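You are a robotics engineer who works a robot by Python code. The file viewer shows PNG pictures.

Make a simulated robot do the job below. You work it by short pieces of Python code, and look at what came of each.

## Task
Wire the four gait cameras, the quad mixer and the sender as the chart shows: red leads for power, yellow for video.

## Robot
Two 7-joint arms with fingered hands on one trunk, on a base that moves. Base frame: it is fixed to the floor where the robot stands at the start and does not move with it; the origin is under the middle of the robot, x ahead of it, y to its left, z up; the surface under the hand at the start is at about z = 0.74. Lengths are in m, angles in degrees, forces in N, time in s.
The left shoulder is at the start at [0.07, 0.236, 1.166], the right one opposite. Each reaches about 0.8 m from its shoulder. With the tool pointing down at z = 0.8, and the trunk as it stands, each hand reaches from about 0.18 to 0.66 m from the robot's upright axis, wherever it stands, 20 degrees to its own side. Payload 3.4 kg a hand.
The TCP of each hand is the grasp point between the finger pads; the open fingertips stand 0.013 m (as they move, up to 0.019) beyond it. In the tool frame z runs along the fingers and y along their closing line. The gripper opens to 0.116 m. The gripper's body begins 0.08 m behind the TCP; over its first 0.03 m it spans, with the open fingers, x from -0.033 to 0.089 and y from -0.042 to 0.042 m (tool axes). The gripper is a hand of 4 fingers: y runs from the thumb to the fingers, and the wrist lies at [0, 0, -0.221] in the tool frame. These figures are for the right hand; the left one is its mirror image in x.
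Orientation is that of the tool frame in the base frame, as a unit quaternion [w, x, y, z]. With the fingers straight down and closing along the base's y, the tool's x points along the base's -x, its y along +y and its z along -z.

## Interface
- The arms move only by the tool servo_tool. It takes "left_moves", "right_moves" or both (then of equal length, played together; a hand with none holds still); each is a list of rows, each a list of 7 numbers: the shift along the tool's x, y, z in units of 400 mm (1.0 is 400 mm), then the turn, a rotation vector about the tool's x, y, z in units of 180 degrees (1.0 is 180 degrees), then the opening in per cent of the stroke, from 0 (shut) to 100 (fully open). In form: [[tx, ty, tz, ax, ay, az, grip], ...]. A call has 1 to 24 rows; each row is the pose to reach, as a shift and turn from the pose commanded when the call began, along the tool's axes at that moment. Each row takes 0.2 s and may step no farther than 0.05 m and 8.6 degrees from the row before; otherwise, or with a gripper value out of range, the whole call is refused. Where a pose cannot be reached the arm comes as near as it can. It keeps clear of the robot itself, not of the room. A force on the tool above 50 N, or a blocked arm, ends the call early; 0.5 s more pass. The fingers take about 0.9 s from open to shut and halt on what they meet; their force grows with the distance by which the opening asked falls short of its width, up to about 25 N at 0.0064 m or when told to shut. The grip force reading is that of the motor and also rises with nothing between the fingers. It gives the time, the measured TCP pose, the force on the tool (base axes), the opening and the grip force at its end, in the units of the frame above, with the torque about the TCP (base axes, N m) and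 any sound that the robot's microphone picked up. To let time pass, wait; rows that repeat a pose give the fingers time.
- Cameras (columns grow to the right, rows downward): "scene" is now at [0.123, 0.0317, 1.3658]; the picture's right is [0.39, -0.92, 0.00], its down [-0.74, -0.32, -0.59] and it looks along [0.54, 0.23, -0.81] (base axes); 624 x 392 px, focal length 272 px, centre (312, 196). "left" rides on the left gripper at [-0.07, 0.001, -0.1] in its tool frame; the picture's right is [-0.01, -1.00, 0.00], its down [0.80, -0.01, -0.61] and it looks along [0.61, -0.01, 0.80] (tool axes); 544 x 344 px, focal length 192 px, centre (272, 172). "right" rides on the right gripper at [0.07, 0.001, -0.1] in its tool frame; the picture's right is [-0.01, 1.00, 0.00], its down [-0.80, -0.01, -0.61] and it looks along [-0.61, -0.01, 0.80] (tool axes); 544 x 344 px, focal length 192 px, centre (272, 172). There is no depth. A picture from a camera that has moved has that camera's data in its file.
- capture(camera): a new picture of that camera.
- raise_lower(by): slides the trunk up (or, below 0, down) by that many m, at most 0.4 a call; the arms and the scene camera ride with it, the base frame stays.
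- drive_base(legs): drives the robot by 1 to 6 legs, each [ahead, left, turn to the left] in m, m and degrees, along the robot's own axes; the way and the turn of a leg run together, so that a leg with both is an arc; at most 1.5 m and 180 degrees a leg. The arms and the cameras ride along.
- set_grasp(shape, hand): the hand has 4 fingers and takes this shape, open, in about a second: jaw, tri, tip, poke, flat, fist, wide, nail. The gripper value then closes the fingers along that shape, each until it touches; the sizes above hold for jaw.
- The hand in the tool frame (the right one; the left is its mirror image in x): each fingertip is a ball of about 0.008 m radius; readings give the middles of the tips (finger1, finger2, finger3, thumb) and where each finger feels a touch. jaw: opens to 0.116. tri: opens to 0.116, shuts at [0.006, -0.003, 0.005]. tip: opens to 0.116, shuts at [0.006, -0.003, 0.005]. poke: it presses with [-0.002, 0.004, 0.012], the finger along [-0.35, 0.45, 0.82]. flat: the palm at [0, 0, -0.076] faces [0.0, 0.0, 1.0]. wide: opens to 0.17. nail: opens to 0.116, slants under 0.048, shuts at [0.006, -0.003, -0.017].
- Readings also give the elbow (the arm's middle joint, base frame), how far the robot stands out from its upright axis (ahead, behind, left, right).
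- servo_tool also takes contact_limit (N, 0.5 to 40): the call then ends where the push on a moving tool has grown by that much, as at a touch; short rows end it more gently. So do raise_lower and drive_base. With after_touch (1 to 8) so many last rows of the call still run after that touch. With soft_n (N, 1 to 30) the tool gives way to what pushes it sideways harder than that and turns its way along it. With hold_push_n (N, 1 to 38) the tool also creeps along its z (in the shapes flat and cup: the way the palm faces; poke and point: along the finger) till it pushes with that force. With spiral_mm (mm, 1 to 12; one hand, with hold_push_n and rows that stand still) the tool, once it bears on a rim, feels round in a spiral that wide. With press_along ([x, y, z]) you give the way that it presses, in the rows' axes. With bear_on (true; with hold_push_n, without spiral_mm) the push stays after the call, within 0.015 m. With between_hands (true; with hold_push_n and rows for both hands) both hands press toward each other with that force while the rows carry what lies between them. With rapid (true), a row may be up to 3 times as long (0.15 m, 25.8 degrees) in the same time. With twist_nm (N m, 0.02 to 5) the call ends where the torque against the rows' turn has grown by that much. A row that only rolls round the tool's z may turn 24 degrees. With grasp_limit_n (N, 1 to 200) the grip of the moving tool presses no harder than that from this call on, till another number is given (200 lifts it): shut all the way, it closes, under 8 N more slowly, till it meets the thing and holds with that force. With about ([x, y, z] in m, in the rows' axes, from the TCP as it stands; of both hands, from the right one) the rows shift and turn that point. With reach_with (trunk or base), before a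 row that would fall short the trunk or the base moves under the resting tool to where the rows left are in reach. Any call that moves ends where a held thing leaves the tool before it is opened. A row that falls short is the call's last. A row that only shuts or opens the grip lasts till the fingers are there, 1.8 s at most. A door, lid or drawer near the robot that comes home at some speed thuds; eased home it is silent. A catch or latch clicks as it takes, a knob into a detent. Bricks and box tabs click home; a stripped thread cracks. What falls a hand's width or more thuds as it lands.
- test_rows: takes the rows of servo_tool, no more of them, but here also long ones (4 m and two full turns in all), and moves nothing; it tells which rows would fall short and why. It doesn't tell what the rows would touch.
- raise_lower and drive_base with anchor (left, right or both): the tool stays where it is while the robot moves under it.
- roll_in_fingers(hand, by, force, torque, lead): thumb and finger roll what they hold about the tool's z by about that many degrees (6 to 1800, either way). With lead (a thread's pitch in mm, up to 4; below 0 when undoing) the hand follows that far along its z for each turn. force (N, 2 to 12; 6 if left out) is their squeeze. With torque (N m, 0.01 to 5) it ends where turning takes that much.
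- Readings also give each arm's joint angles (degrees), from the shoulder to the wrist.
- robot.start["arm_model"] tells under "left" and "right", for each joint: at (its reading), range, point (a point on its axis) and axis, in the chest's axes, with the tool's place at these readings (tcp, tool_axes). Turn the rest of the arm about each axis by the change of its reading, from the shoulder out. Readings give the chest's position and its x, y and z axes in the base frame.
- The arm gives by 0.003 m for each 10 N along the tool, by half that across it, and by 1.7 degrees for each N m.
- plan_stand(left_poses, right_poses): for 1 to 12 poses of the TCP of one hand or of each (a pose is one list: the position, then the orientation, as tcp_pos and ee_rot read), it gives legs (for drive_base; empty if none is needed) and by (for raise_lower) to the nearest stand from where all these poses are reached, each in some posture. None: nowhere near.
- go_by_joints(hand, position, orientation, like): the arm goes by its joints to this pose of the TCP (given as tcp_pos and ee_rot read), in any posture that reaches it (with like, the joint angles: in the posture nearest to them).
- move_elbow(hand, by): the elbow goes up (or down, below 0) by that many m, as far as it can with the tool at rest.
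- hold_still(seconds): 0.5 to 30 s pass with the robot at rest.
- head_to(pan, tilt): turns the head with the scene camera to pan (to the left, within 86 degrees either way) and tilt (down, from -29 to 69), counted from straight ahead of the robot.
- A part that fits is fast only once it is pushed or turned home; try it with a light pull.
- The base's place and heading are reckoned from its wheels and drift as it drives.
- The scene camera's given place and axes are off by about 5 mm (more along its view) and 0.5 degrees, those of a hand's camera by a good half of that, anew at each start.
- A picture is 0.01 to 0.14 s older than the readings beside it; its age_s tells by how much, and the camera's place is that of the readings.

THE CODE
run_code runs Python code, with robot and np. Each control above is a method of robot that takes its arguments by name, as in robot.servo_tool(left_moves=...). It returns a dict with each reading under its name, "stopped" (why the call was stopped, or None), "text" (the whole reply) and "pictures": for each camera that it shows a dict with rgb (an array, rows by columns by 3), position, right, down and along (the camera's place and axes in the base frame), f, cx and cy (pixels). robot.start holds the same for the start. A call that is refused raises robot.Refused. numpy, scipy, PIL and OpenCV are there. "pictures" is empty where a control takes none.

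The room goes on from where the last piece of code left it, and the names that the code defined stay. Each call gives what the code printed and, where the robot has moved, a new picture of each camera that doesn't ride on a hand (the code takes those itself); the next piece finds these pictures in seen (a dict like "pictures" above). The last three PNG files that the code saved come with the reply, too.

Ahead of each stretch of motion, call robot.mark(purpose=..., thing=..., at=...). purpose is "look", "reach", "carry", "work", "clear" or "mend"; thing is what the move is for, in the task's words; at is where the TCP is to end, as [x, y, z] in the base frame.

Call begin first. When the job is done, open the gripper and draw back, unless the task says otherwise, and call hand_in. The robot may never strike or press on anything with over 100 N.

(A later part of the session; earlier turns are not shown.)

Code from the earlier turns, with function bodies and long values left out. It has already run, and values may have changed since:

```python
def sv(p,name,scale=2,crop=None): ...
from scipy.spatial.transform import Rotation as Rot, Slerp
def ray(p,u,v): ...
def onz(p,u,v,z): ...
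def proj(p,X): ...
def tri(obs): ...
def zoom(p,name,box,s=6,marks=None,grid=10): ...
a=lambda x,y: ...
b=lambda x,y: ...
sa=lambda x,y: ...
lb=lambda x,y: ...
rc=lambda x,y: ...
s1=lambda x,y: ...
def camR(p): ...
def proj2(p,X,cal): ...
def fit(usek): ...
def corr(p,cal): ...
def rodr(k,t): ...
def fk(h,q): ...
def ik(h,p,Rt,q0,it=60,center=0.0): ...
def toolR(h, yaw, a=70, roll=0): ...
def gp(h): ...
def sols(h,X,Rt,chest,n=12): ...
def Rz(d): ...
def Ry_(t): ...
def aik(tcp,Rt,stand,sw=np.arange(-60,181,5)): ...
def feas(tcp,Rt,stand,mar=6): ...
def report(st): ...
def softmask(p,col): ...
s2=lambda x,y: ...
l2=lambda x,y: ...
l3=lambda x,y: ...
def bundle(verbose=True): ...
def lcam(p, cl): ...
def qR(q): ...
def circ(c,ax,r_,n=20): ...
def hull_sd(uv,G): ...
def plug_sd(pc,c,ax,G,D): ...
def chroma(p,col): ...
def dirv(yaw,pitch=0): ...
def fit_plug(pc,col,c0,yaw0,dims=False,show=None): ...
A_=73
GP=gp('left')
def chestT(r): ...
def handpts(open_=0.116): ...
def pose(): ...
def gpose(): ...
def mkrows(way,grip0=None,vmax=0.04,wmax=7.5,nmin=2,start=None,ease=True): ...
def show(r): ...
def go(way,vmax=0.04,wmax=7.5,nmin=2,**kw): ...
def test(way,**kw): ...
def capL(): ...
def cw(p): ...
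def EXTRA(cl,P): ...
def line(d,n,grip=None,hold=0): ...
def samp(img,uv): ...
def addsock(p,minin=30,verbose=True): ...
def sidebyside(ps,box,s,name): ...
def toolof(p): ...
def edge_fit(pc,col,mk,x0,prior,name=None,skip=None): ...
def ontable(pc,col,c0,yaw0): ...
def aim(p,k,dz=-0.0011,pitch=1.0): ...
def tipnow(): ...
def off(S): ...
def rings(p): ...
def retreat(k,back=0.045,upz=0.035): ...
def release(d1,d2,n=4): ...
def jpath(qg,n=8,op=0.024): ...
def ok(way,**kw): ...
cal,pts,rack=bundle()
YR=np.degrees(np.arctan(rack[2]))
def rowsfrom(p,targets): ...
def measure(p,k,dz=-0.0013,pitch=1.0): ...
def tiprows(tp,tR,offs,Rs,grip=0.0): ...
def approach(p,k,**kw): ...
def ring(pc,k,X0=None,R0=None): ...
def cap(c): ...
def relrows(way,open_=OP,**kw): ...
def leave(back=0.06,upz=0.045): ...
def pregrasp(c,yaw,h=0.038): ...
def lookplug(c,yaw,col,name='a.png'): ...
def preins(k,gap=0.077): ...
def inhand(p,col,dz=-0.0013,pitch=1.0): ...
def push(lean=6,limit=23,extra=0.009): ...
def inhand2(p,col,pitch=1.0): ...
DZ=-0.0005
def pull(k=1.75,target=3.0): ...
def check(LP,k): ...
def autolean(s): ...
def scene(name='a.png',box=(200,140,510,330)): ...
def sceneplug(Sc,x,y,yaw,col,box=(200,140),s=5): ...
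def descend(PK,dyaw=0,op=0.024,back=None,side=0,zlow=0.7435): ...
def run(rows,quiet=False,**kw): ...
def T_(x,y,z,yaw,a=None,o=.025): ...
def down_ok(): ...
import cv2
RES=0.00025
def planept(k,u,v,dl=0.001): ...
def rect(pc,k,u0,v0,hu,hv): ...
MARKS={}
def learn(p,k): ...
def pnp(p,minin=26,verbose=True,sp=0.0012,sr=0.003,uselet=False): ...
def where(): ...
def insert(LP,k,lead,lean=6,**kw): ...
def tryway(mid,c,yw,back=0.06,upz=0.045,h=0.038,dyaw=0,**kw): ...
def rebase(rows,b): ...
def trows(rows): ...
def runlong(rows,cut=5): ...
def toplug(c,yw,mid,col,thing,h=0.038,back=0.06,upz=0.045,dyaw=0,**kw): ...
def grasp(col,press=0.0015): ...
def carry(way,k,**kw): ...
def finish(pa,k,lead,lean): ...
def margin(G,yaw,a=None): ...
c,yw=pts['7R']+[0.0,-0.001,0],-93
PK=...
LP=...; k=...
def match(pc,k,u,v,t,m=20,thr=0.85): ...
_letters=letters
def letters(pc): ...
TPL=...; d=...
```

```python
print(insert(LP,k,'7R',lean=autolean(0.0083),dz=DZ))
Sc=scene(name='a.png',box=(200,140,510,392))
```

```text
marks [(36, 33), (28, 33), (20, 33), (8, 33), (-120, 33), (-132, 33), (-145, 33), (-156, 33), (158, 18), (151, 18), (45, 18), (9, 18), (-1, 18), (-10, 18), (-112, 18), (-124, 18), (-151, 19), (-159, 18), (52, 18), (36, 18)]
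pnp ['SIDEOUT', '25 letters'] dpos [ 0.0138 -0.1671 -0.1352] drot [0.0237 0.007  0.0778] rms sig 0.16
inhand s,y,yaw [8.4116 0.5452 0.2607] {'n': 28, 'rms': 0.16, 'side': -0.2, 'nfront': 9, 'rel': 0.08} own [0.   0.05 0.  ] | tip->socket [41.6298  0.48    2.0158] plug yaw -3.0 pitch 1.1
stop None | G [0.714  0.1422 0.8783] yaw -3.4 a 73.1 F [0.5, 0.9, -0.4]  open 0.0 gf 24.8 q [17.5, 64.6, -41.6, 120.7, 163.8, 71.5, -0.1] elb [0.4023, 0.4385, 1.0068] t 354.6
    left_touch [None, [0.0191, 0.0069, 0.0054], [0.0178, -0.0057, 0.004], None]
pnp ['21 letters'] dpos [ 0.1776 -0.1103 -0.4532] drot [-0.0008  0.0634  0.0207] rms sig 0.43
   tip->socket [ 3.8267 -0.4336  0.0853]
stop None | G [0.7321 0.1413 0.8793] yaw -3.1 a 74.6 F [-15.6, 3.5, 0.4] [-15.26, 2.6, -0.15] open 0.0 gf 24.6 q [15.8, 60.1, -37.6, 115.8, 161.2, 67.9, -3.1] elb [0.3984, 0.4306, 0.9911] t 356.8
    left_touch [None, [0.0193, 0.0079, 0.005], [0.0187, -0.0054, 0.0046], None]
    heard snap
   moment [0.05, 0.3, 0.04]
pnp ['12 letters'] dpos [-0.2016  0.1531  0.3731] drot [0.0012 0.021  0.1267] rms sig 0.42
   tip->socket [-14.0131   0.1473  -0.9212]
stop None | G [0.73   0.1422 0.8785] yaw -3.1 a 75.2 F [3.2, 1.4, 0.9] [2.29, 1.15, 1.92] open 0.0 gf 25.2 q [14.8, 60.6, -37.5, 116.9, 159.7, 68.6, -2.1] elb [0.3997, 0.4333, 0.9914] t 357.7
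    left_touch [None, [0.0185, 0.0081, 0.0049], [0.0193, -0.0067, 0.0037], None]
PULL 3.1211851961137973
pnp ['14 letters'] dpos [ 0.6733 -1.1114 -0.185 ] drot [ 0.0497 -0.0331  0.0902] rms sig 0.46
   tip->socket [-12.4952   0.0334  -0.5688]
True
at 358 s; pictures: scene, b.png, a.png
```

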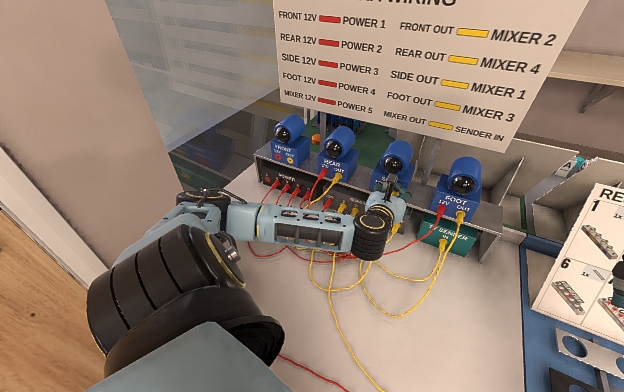

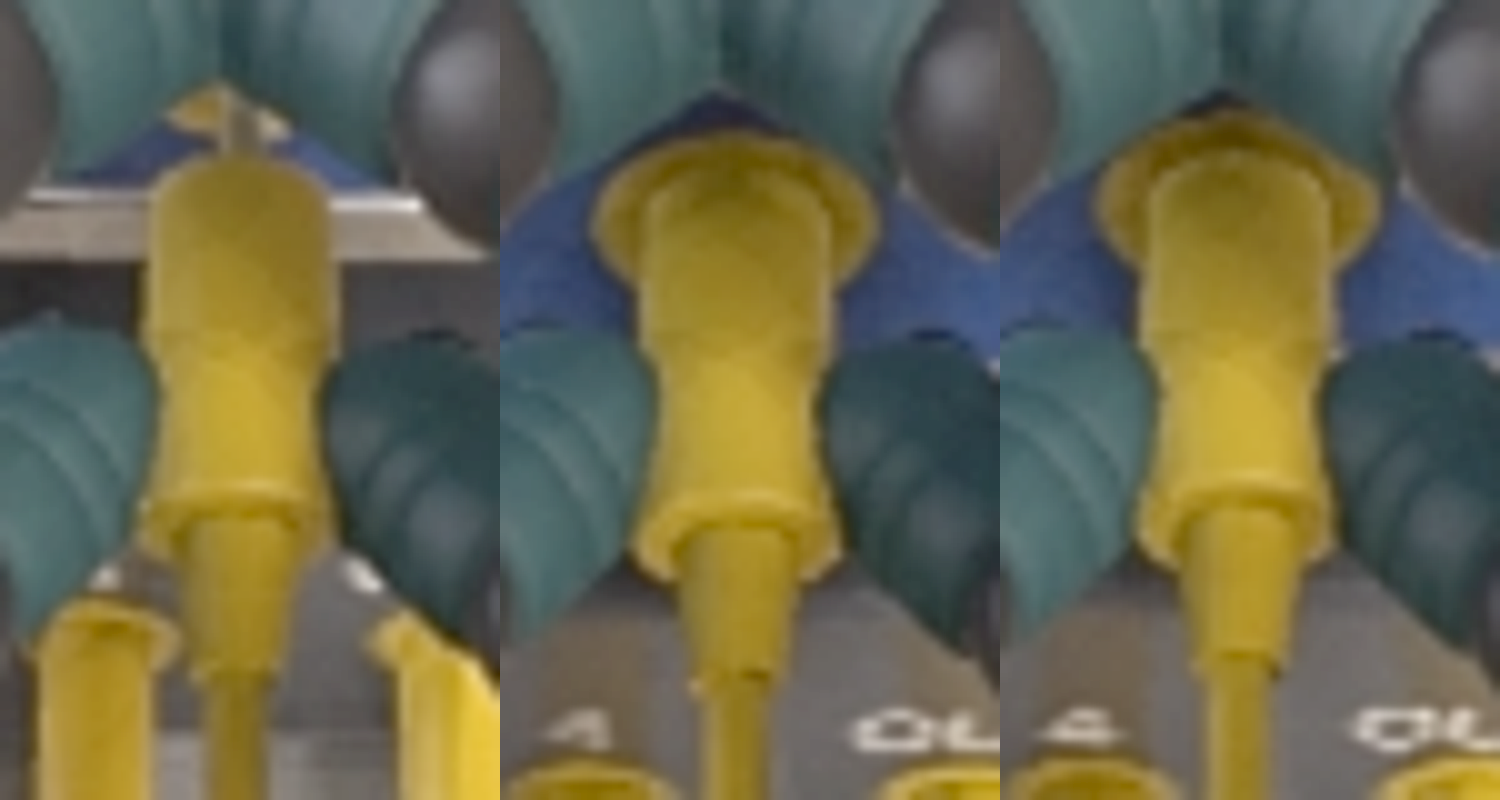

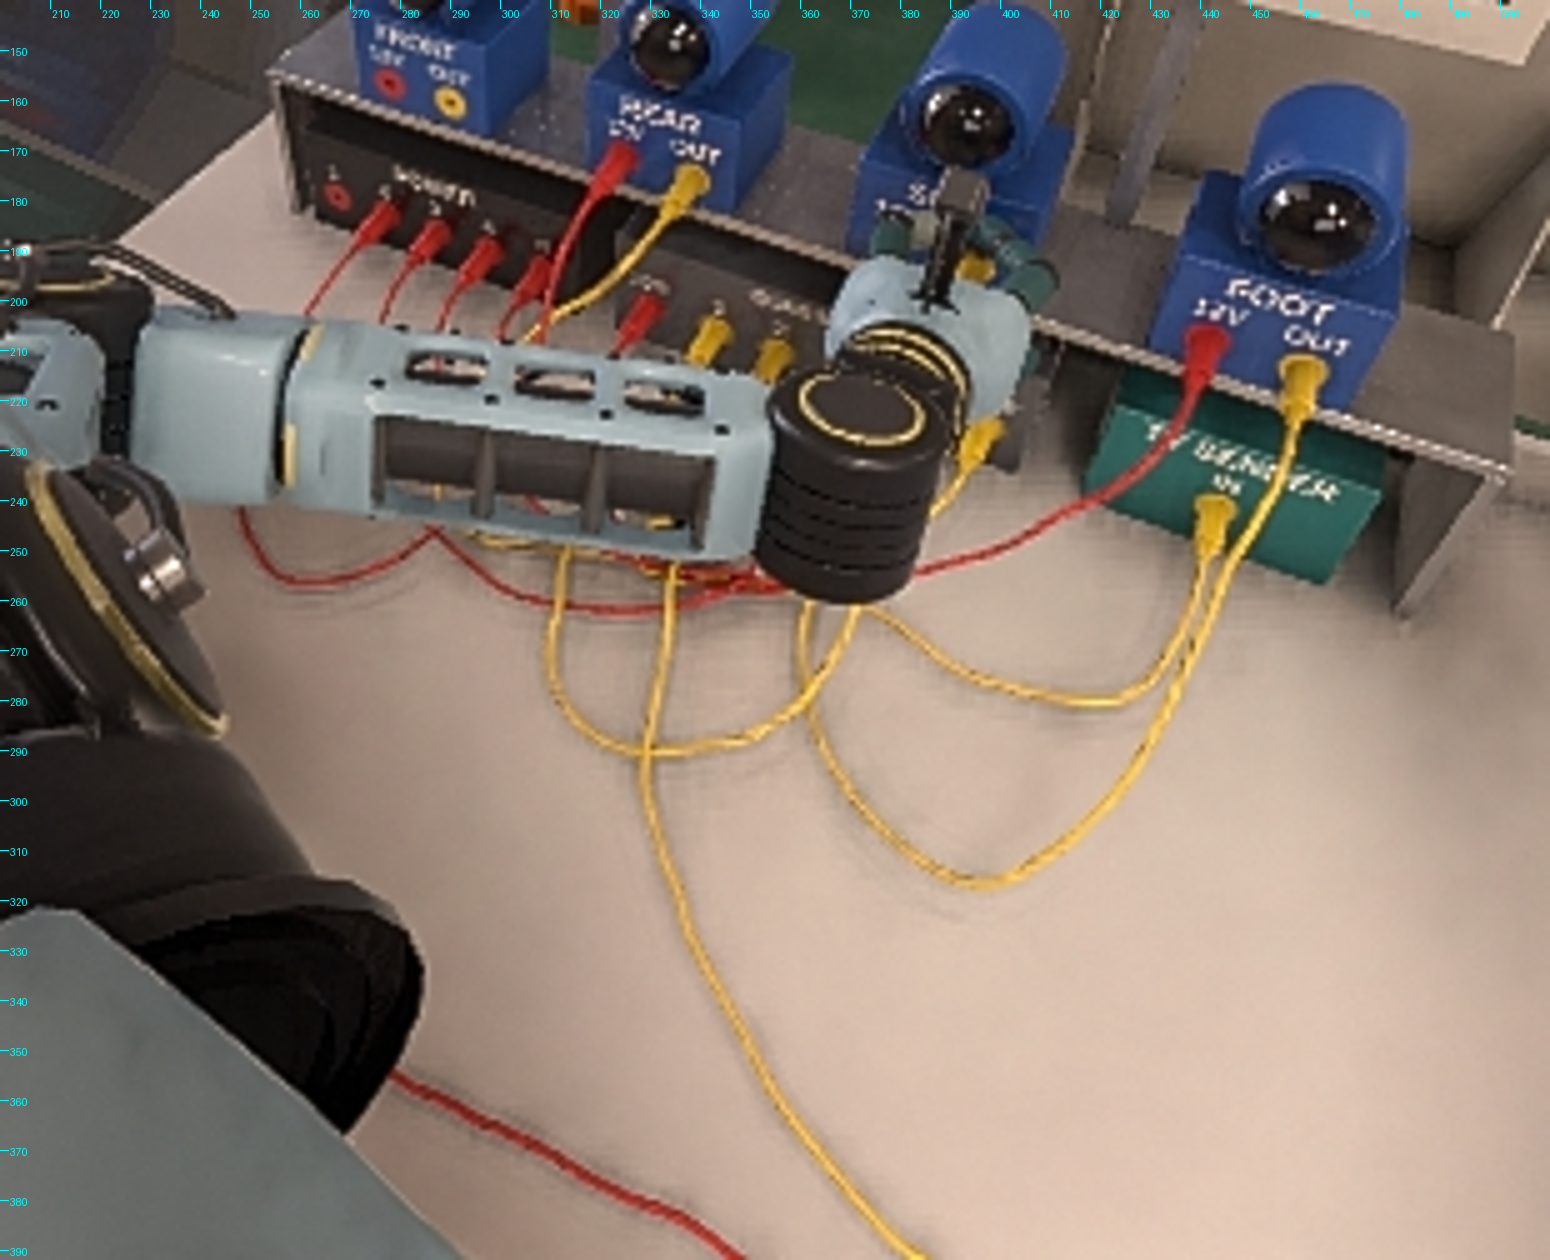

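```python
for k_ in ('FRONTOUT','FRONT12','P1'): print(k_,margin(preins(k_),YR),margin(preins(k_,0.02),YR,78))
c,yw=np.array([0.342,-0.093,0.745]),-93
for mid in ([T_(.58,.06,.895,-35),T_(.40,-.065,.83,-85)],[T_(.60,.05,.895,-32),T_(.42,-.07,.825,-85)]):
    PK=toplug(c,yw,mid,'y','yellow lead for FRONT OUT',back=0.055,upz=0.03,dyaw=-5)
    if PK is not None: break
```

```text
FRONTOUT (31, [-15.0, 10.0, 62.0, 113.0, 54.0, -48.0, 57.0], [0.22, 0.36, 0.87]) (43, [-17.0, 22.0, 52.0, 101.0, 57.0, -31.0, 61.0], [0.24, 0.4, 0.89])
FRONT12 (39, [-18.0, 16.0, 66.0, 105.0, 63.0, -47.0, 53.0], [0.22, 0.39, 0.88]) (48, [-16.0, 25.0, 57.0, 94.0, 68.0, -34.0, 50.0], [0.25, 0.41, 0.89])
P1 (51, [3.0, 96.0, -81.0, 77.0, -70.0, -54.0, -77.0], [0.37, 0.5, 1.13]) (53, [-13.0, 31.0, 53.0, 62.0, 110.0, -31.0, 3.0], [0.28, 0.42, 0.91])
18 every row is in reach
stop None | G [ 0.3393 -0.0848  0.7842] yaw -98.2 a 73.3 F [0.4, 0.0, -0.3]  open 0.0235 gf 0.0 q [25.8, 56.6, -78.7, 123.0, 139.1, 3.1, -11.9] elb [0.4049, 0.4089, 0.9754] t 361.9
plug [ 0.3432 -0.0922  0.745 ] -87.9 {'n': 41, 'rms': 0.15, 'side': -0.05, 'nfront': 9, 'rel': -0.3} | coarse [ 0.3434 -0.0913  0.745 ] -88.1 G [ 0.342  -0.0855  0.7849]
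at 362 s; pictures: scene, a.png
```

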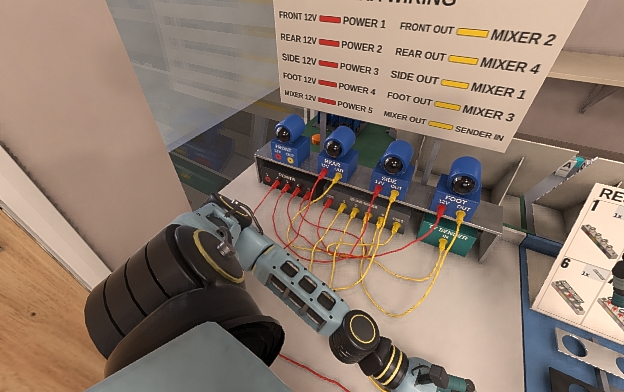

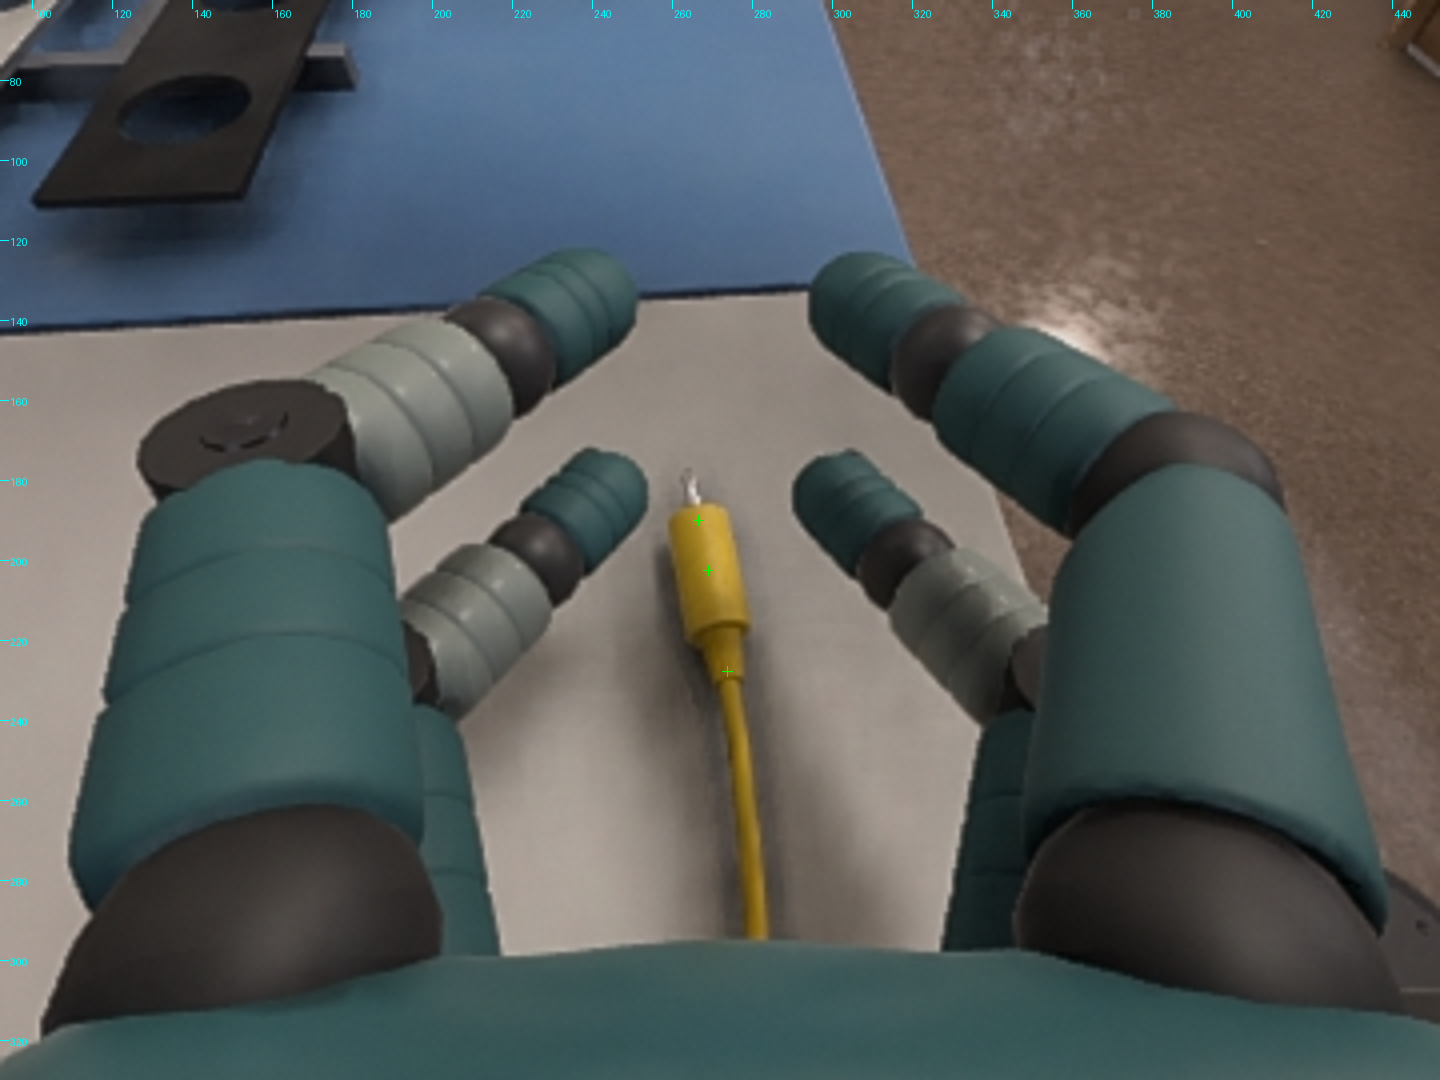

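```python
r=descend(PK,dyaw=-8)
if down_ok(): print(grasp('y'))
zoom(capL(),'a.png',(92,60,452,330),3)
X,R=gpose(); k='FRONTOUT'
cands=[[T_(.46,-.045,.825,-65,o=0),T_(.60,.11,.89,-22,o=0),T_(.655,.29,.90,-2,o=0),T_(.675,.44,.893,0,o=0)],
       [T_(.47,-.05,.825,-65,o=0),T_(.61,.11,.89,-18,o=0),T_(.66,.29,.90,5,o=0),T_(.68,.44,.893,5,o=0)]]
for m in cands: trows(mkrows([(X+[0.006,0.003,0.028],R,0)]+m+[(preins(k),toolR('left',YR,A_),0)],vmax=0.042,wmax=7.8))
```

```text
stop stopped in row 9 (left hand): the force on the tool changed by as much as was asked; the commanded pose now lies on the row's line, as far along as the tool got | G [ 0.3395 -0.0826  0.7467] yaw -96.2 a 73.0 F [-0.6, -1.0, 1.7]  open 0.0234 gf 0.0 q [12.7, 51.6, -68.5, 116.4, 133.6, -0.7, -13.4] elb [0.3741, 0.4091, 0.9476] t 364.9
    left_touch [None, [0.0243, 0.0216, 0.0102], [0.0259, -0.0198, 0.0072], None]
    stopped in row 9 (left hand) the force on the tool changed by as much as was asked; the commanded pose now lies on the row's line, as far along as the tool got
stop None | G [ 0.3401 -0.0823  0.7467] yaw -95.8 a 73.0 F [1.7, -0.1, 6.4]  open 0.0008 gf 24.6 q [12.2, 51.6, -68.0, 116.4, 133.4, -0.8, -13.5] elb [0.3733, 0.4117, 0.9466] t 366.6
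    left_touch [None, [0.019, 0.0097, 0.0068], [0.0189, -0.0056, 0.005], None]
   tips [[-0.0188, 0.0058, 0.0042], [0.0191, 0.0137, 0.0055], [0.0185, -0.0091, 0.0049], [-0.0189, -0.0045, 0.0027]]
   inhand [8.0927 1.9415 1.2211] {'n': 27, 'rms': 0.23, 'side': -0.12, 'nfront': 9, 'rel': -0.35} [ 5.94  1.93  1.49  2.02 -0.07]
True
21 every row is in reach
21 every row is in reach
at 367 s; pictures: scene, a.png
```

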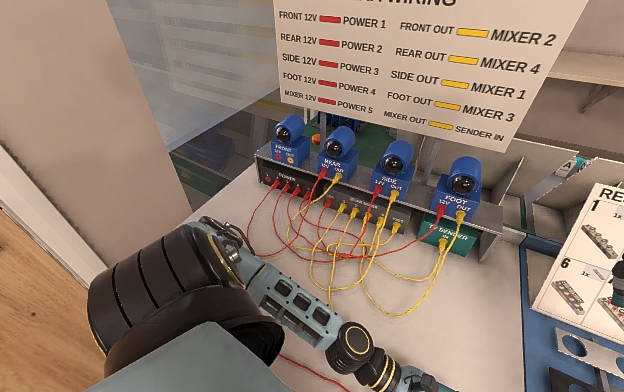

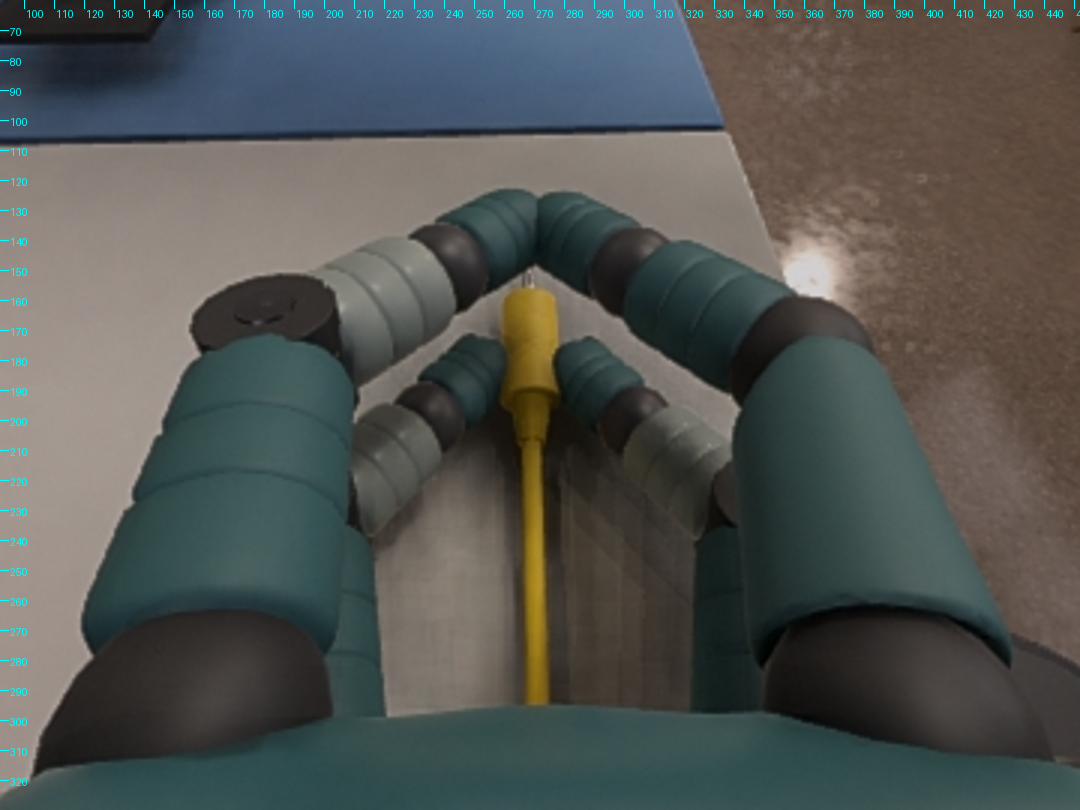

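```python
LP=carry([(X+[0.006,0.003,0.028],R,0)]+cands[1]+[(preins(k),toolR('left',YR,A_),0)],k,vmax=0.042,wmax=7.8)
MARKS.clear()
if LP is not None: check(LP,k)
```

```text
21 every row is in reach
stop None | G [0.6963 0.4633 0.8771] yaw -3.2 a 72.7 F [0.3, -0.8, -0.7]  open 0.0009 gf 24.7 q [75.8, 122.1, -114.1, 112.8, 128.5, 25.2, 52.6] elb [0.2472, 0.5395, 1.1477] t 371.7
    left_touch [None, [0.0189, 0.0094, 0.0042], [0.0188, -0.0051, 0.0051], None]
s at grasp 8.09 now 8.92 size fit [ 4.2   2.11 -1.06  5.02  0.15]
pnp ['FRONT12', 'FRONTOUT', '4 letters'] dpos [-1.1264  0.8207  0.2596] drot [0.149  0.0165 0.2599] rms sig 1.12
inhand s,y,yaw [ 8.92    2.3279 -0.7163] {'n': 28, 'rms': 0.38, 'side': -0.46, 'nfront': 9, 'rel': -0.21} own [ 0.01  0.14 -0.09] | tip->socket [39.2954 -1.2262  1.6473] plug yaw -3.4 pitch 0.7
at 372 s; pictures: scene, a.png, b.png
```

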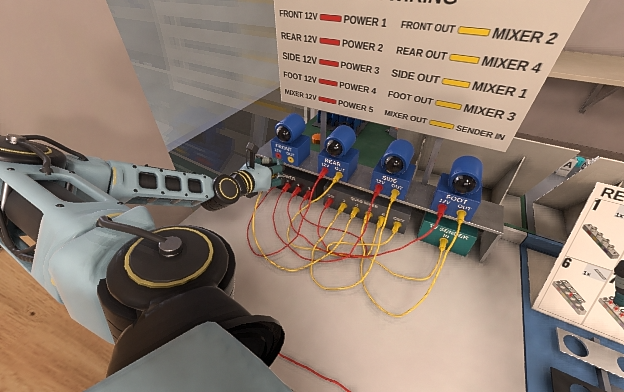

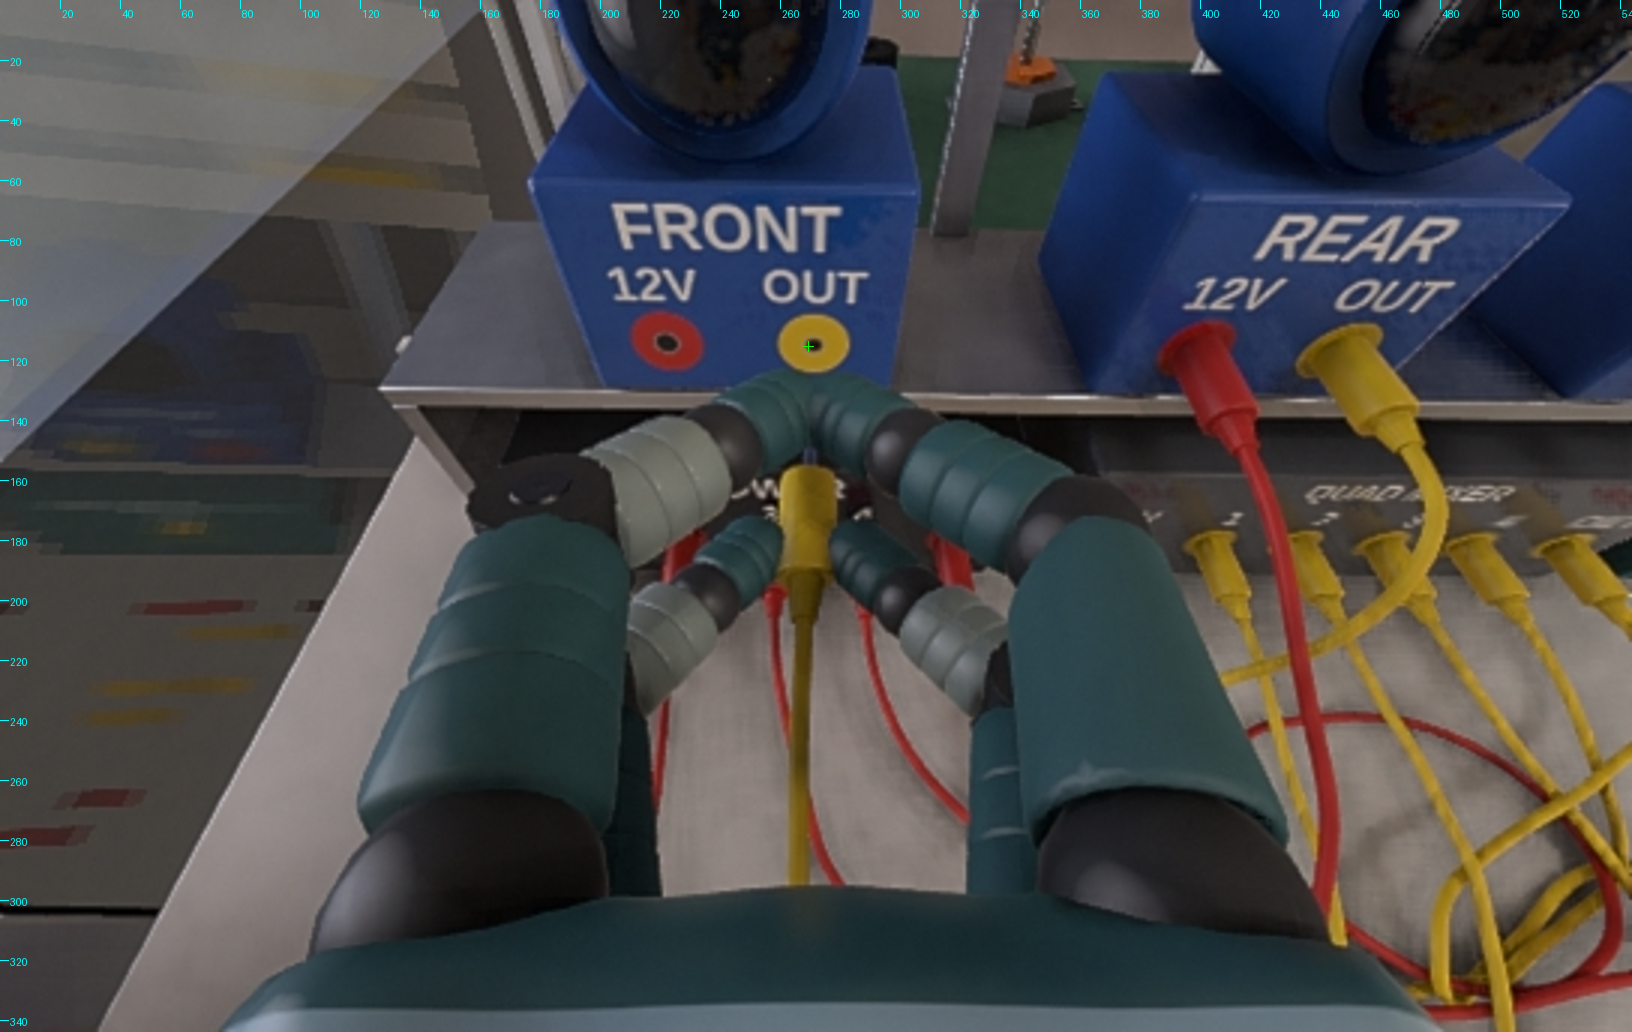

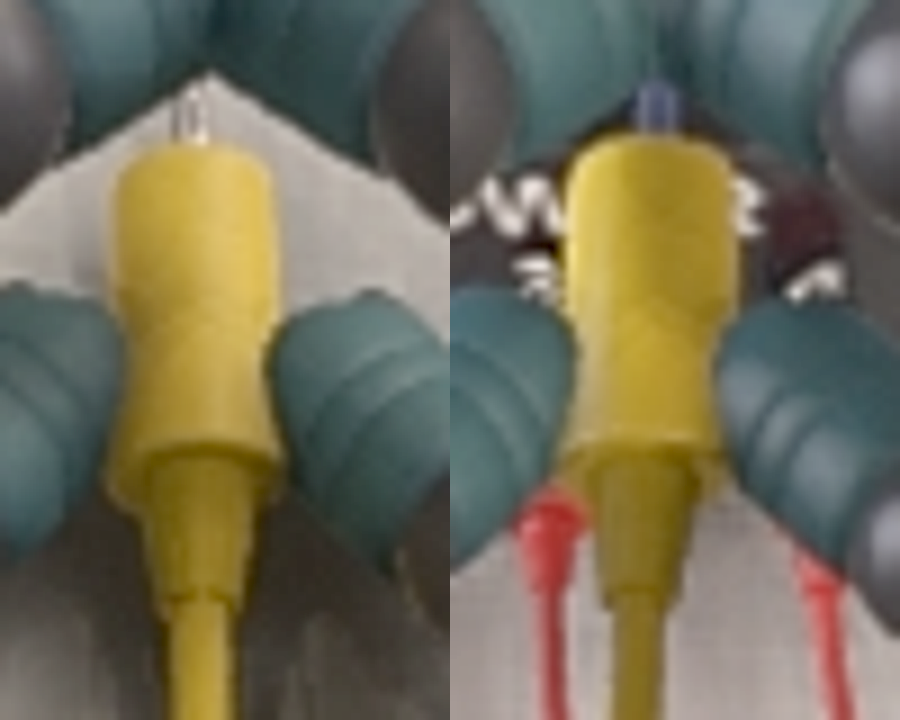

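```python
print(insert(LP,k,'8R',lean=autolean(0.0083),dz=DZ,pitch=1.8))
Sc=scene(name='a.png',box=(200,140,510,392))
```

```text
marks [(46, 33), (35, 33), (22, 33), (10, 33), (-1, 33), (-121, 33), (-133, 33), (-144, 33), (-156, 33), (49, 18), (37, 18), (9, 18), (-1, 18), (-10, 18), (-116, 18), (-124, 18), (-152, 18), (-108, 18), (-159, 18)]
pnp ['FRONT12', 'FRONTOUT', '23 letters'] dpos [-1.1217  0.7973  0.2797] drot [0.1568 0.0215 0.2628] rms sig 0.55
inhand s,y,yaw [ 8.7519  2.3263 -0.7688] {'n': 28, 'rms': 0.36, 'side': -0.45, 'nfront': 9, 'rel': -0.15} own [ 0.01  0.14 -0.09] | tip->socket [39.4777 -1.1939  1.1706] plug yaw -3.5 pitch 1.5
stop None | G [0.7316 0.4602 0.8786] yaw -3.0 a 72.8 F [-0.1, -1.0, -0.8]  open 0.0009 gf 25.5 q [75.0, 115.8, -111.2, 106.9, 133.1, 24.4, 51.3] elb [0.28, 0.5341, 1.139] t 372.9
    left_touch [None, [0.0192, 0.0089, 0.0049], [0.019, -0.0048, 0.0054], None]
pnp ['19 letters'] dpos [-0.5279  0.4378  0.8446] drot [0.1234 0.0101 0.2723] rms sig 0.42
   tip->socket [ 3.898  -0.0199  0.1193]
stop None | G [0.7487 0.4595 0.8789] yaw -2.9 a 74.8 F [-16.4, 0.8, 1.2] [-16.29, 0.87, 0.74] open 0.0013 gf 25.4 q [76.5, 111.7, -112.7, 102.6, 131.1, 25.9, 54.0] elb [0.2968, 0.5308, 1.1337] t 375.0
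    left_touch [None, [0.0194, 0.0087, 0.0055], [0.0193, -0.0044, 0.0035], None]
    heard snap
   moment [0.02, 0.36, 0.07]
pnp ['12 letters'] dpos [0.3066 1.0092 0.2811] drot [ 0.038  -0.0108  0.2441] rms sig 0.28
   tip->socket [-13.4364  -0.3074  -1.9065]
stop None | G [0.7474 0.4596 0.8779] yaw -2.9 a 75.4 F [3.1, 1.6, 0.9] [1.2, 2.11, 1.5] open 0.0013 gf 25.0 q [76.5, 112.8, -113.0, 103.9, 129.7, 27.0, 54.7] elb [0.2908, 0.5353, 1.1345] t 375.9
    left_touch [None, [0.0189, 0.0099, 0.0046], [0.0191, -0.006, 0.0036], None]
PULL 3.010711205681252
pnp ['12 letters'] dpos [-0.893   0.6154  1.0795] drot [0.0926 0.0025 0.0551] rms sig 0.29
   tip->socket [-12.1618   0.1359  -2.0131]
True
at 376 s; pictures: scene, b.png, a.png
```

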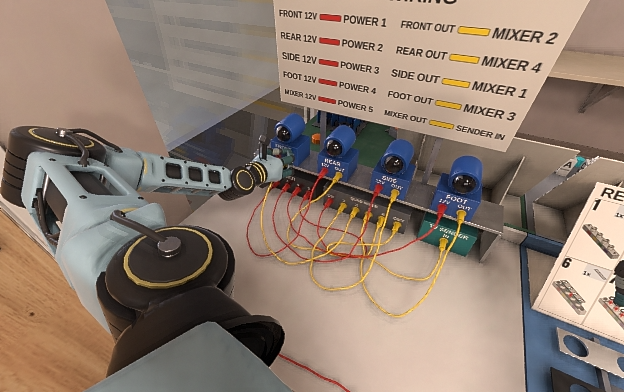

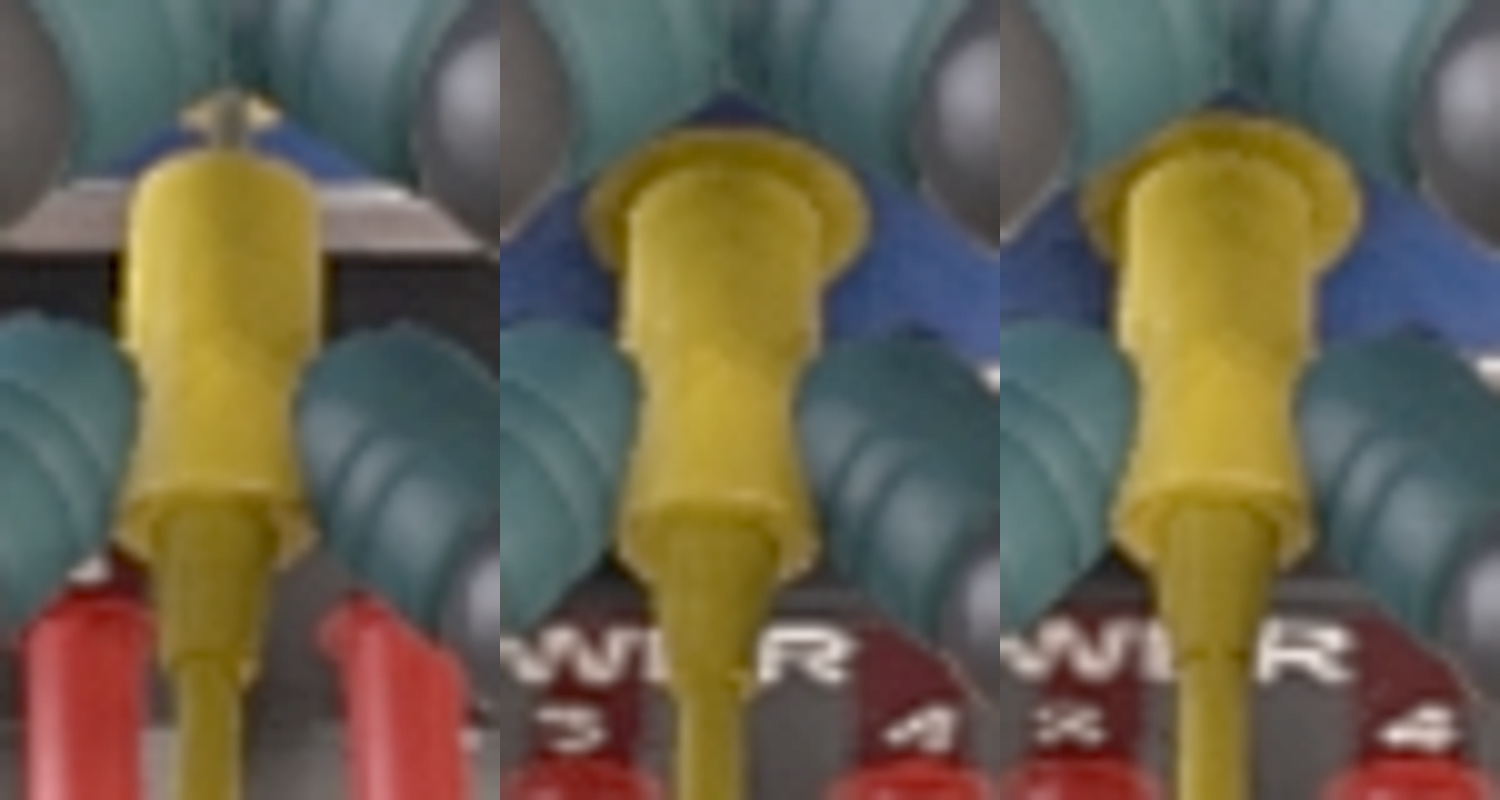

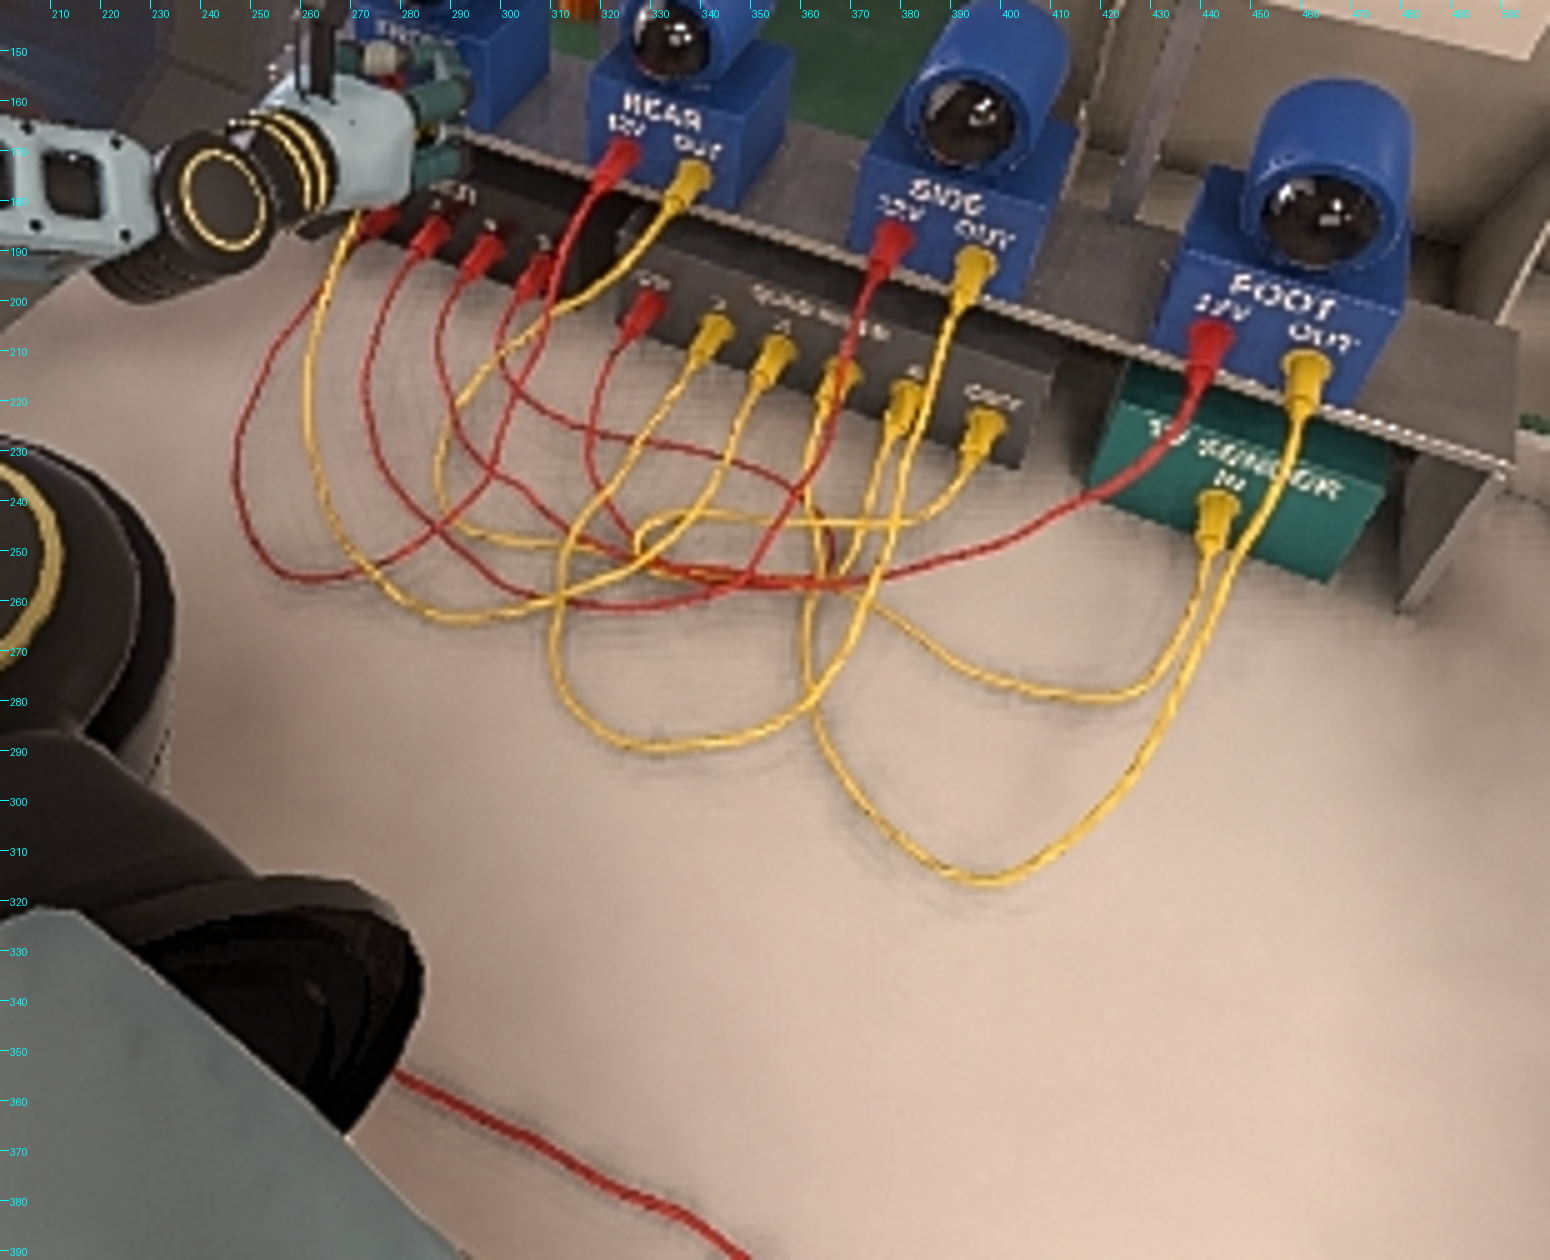

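```python
c,yw=pts['9L']+[0.001,0.001,0],89
cands=[[T_(.60,.52,.885,30),T_(.42,.61,.825,75)],
       [T_(.62,.55,.88,35),T_(.45,.63,.82,75)],
       [T_(.60,.56,.87,20),T_(.42,.63,.81,65)],
       [T_(.64,.55,.88,50),T_(.48,.63,.82,85)]]
for m in cands:
    rows=relrows(leave(0.055,0.025)+m+[(pregrasp(c,yw),toolR('left',yw,A_),0.025)]); print(len(rows),robot.test_rows(left_moves=rows)['text'][:700])
```

```text
18 left hand would fall short: row 16, 17, 18 (row 16: joint 3, 5 at its end (1 is at the shoulder); short by 0.01 m and 1.0 degrees; another posture of the arm reaches the last pose; with reach_with the robot looks for a place from which the rows are in reach)
left fingertips at the last pose, as now bent (base frame): [[0.327, 0.628, 0.823], [0.319, 0.618, 0.786], [0.342, 0.617, 0.786], [0.337, 0.627, 0.823]]
18 left hand would fall short: row 16, 17, 18 (row 16: joint 2, 3, 5 at its end (1 is at the shoulder); short by 0.009 m and 1.0 degrees; another posture of the arm reaches the last pose; with reach_with the robot looks for a place from which the rows are in reach)
left fingertips at the last pose, as now bent (base frame): [[0.327, 0.628, 0.823], [0.319, 0.618, 0.786], [0.342, 0.617, 0.786], [0.337, 0.627, 0.823]]
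18 left hand would fall short: row 15, 16, 17, 18 (row 15: joint 3, 5 at its end (1 is at the shoulder); short by 0.004 m and 1.0 degrees; another posture of the arm reaches the last pose; with reach_with the robot looks for a place from which the rows are in reach)
left fingertips at the last pose, as now bent (base frame): [[0.327, 0.628, 0.823], [0.319, 0.618, 0.786], [0.342, 0.617, 0.786], [0.337, 0.627, 0.823]]
21 left hand would fall short: row 9, 10, 19, 20, 21 (row 9: joint 5 at its end (1 is at the shoulder); short by 0.014 m and 6.0 degrees; another posture of the arm reaches the last pose; with reach_with the robot looks for a place from which the rows are in reach)
left fingertips at the last pose, as now bent (base frame): [[0.327, 0.628, 0.823], [0.319, 0.618, 0.786], [0.342, 0.617, 0.786], [0.337, 0.627, 0.823]]
at 376 s; pictures: scene
```

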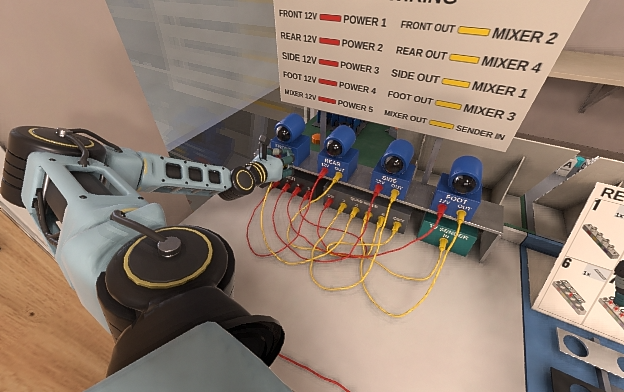

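```python
def longtest(way,n=260):
    p0,R0=pose()
    rows=[list(np.r_[R0.T@(np.array(X)-R@GP-p0)/0.4,Rot.from_matrix(R0.T@R).as_rotvec()/np.pi,20].astype(float)) for X,R,o in way]
    try: t=robot.test_rows(left_moves=rows)['text'].split('\n')[0]
    except Exception as e: t='REF '+str(e)
    print(len(rows),t[:n]); return t.startswith('every row')
def G_(c,yw,dy=0,h=0): return (pregrasp(c,yw,h),toolR('left',yw+dy,A_),0.02)
def I_(k,gap=0.077,a=None): return (preins(k,gap),toolR('left',YR,A_ if a is None else a),0.0)
for dy in (-8,-14,-20):
    longtest(leave(0.055,0.025)[1:]+[T_(.60,.52,.885,25),T_(.42,.61,.825,65),G_(c,yw,dy,.038),G_(c,yw,dy),G_(c,yw,dy,.028),T_(.53,.60,.81,40),T_(.67,.57,.79,6),I_('P1'),I_('P1',.02,78)])
c9=pts['9R']
print('9R first')
longtest(leave(0.055,0.025)[1:]+[T_(.65,.30,.90,-2),T_(.58,.12,.885,-28),T_(.44,.02,.84,-70),G_(c9,-91,-8,.038),G_(c9,-91,-8),G_(c9,-91,-8,.028),T_(.46,.03,.82,-60),T_(.57,.2,.86,-10),T_(.62,.42,.86,10),T_(.66,.55,.81,3),I_('P1'),I_('P1',.02,78),I_('P1',.09),T_(.56,.6,.83,40),T_(.40,.62,.81,80),G_(c,yw,0,.038),G_(c,yw)])
```

```text
10 left hand would fall short: row 4, 5, 6, 7 (row 4: joint 3, 5 at its end (1 is at the shoulder); short by 0.055 m and 9.0 degrees; another posture of the arm reaches the last pose; with reach_with the robot looks for a place from which the rows are in reach)
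10 left hand would fall short: row 4, 5, 6, 7 (row 4: joint 3, 5 at its end (1 is at the shoulder); short by 0.048 m and 5.0 degrees; another posture of the arm reaches the last pose; with reach_with the robot looks for a place from which the rows are in reach)
10 left hand would fall short: row 4, 5, 6 (row 4: joint 3, 5 at its end (1 is at the shoulder); short by 0.043 m and 2.0 degrees; another posture of the arm reaches the last pose; with reach_with the robot looks for a place from which the rows are in reach)
9R first
18 left hand would fall short: row 3, 4, 9, 10, 17, 18 (row 3: joint 4 at its end (1 is at the shoulder); short by 0.098 m and 13.0 degrees; another posture of the arm reaches the last pose; with reach_with the robot looks for a place from which the rows are in r
at 376 s; pictures: scene
```

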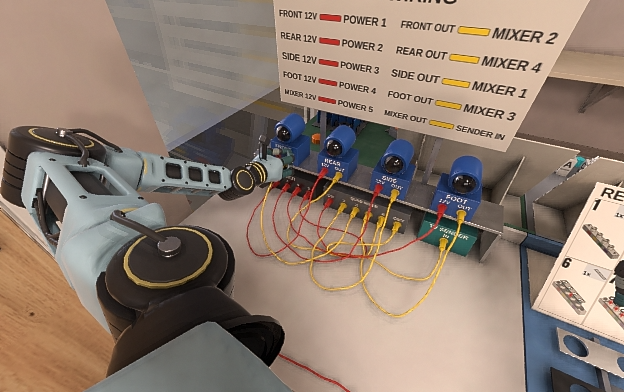

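```python
import itertools,time
def shortt(rows):
    if len(rows)>24: idx=np.unique(np.round(np.linspace(2,len(rows)-1,24)).astype(int)); rows=[rows[i] for i in idx]
    t=robot.test_rows(left_moves=rows)['text'].split('\n')[0]; return t[:125]
t0=time.time()
for (p1,y1,a1),(p2,y2) in itertools.product([((.68,.58,.84),15,73),((.68,.60,.82),35,73),((.67,.60,.82),30,85),((.66,.60,.84),35,95),((.66,.56,.86),20,95)],[((.60,.63,.805),70),((.52,.63,.81),75)]):
    m=[T_(*p1,y1,a1),T_(*p2,y2,(a1+73)/2)]
    rows=relrows(leave(0.055,0.02)+m+[G_(c,yw,0,.038)],vmax=0.044,wmax=8); print(p1,y1,a1,p2,y2,len(rows),shortt(rows))
print(time.time()-t0)
```

```text
(0.68, 0.58, 0.84) 15 73 (0.6, 0.63, 0.805) 70 24 left hand would fall short: row 21, 22, 23, 24 (row 21: joint 2, 3 at its end (1 is at the shoulder); short by 0.042 m and 3.
(0.68, 0.58, 0.84) 15 73 (0.52, 0.63, 0.81) 75 23 left hand would fall short: row 21, 22, 23 (row 21: joint 2, 3 at its end (1 is at the shoulder); short by 0.04 m and 3.0 deg
(0.68, 0.6, 0.82) 35 73 (0.6, 0.63, 0.805) 70 22 left hand would fall short: row 19, 20, 21, 22 (row 19: joint 2, 3 at its end (1 is at the shoulder); short by 0.021 m and 1.
(0.68, 0.6, 0.82) 35 73 (0.52, 0.63, 0.81) 75 19 left hand would fall short: row 17, 18, 19 (row 17: joint 2, 3 at its end (1 is at the shoulder); short by 0.028 m and 2.0 de
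(0.67, 0.6, 0.82) 30 85 (0.6, 0.63, 0.805) 70 23 left hand would fall short: row 14, 15, 16, 17, 18, 19, 20, 21, 22, 23 (row 14: joint 2, 3 at its end (1 is at the shoulder);
(0.67, 0.6, 0.82) 30 85 (0.52, 0.63, 0.81) 75 21 left hand would fall short: row 14, 15, 16, 17, 18, 19, 20, 21 (row 14: joint 2, 3 at its end (1 is at the shoulder); short b
(0.66, 0.6, 0.84) 35 95 (0.6, 0.63, 0.805) 70 24 left hand would fall short: row 13, 14, 15, 16, 17, 18, 19, 20, 21, 22, 23, 24 (row 13: joint 3, 5 at its end (1 is at the sh
(0.66, 0.6, 0.84) 35 95 (0.52, 0.63, 0.81) 75 20 left hand would fall short: row 12, 13, 14, 15, 16, 17, 18, 19, 20 (row 12: joint 3, 5 at its end (1 is at the shoulder); sho
(0.66, 0.56, 0.86) 20 95 (0.6, 0.63, 0.805) 70 25 left hand would fall short: row 12, 13, 14, 15, 16, 17, 18, 19, 20, 21, 22, 23 (row 12: joint 3, 5 at its end (1 is at the sh
(0.66, 0.56, 0.86) 20 95 (0.52, 0.63, 0.81) 75 20 left hand would fall short: row 13, 14, 15, 16, 17, 18, 19, 20 (row 13: joint 3, 5 at its end (1 is at the shoulder); short b
4.737492084503174
at 376 s; pictures: scene
```

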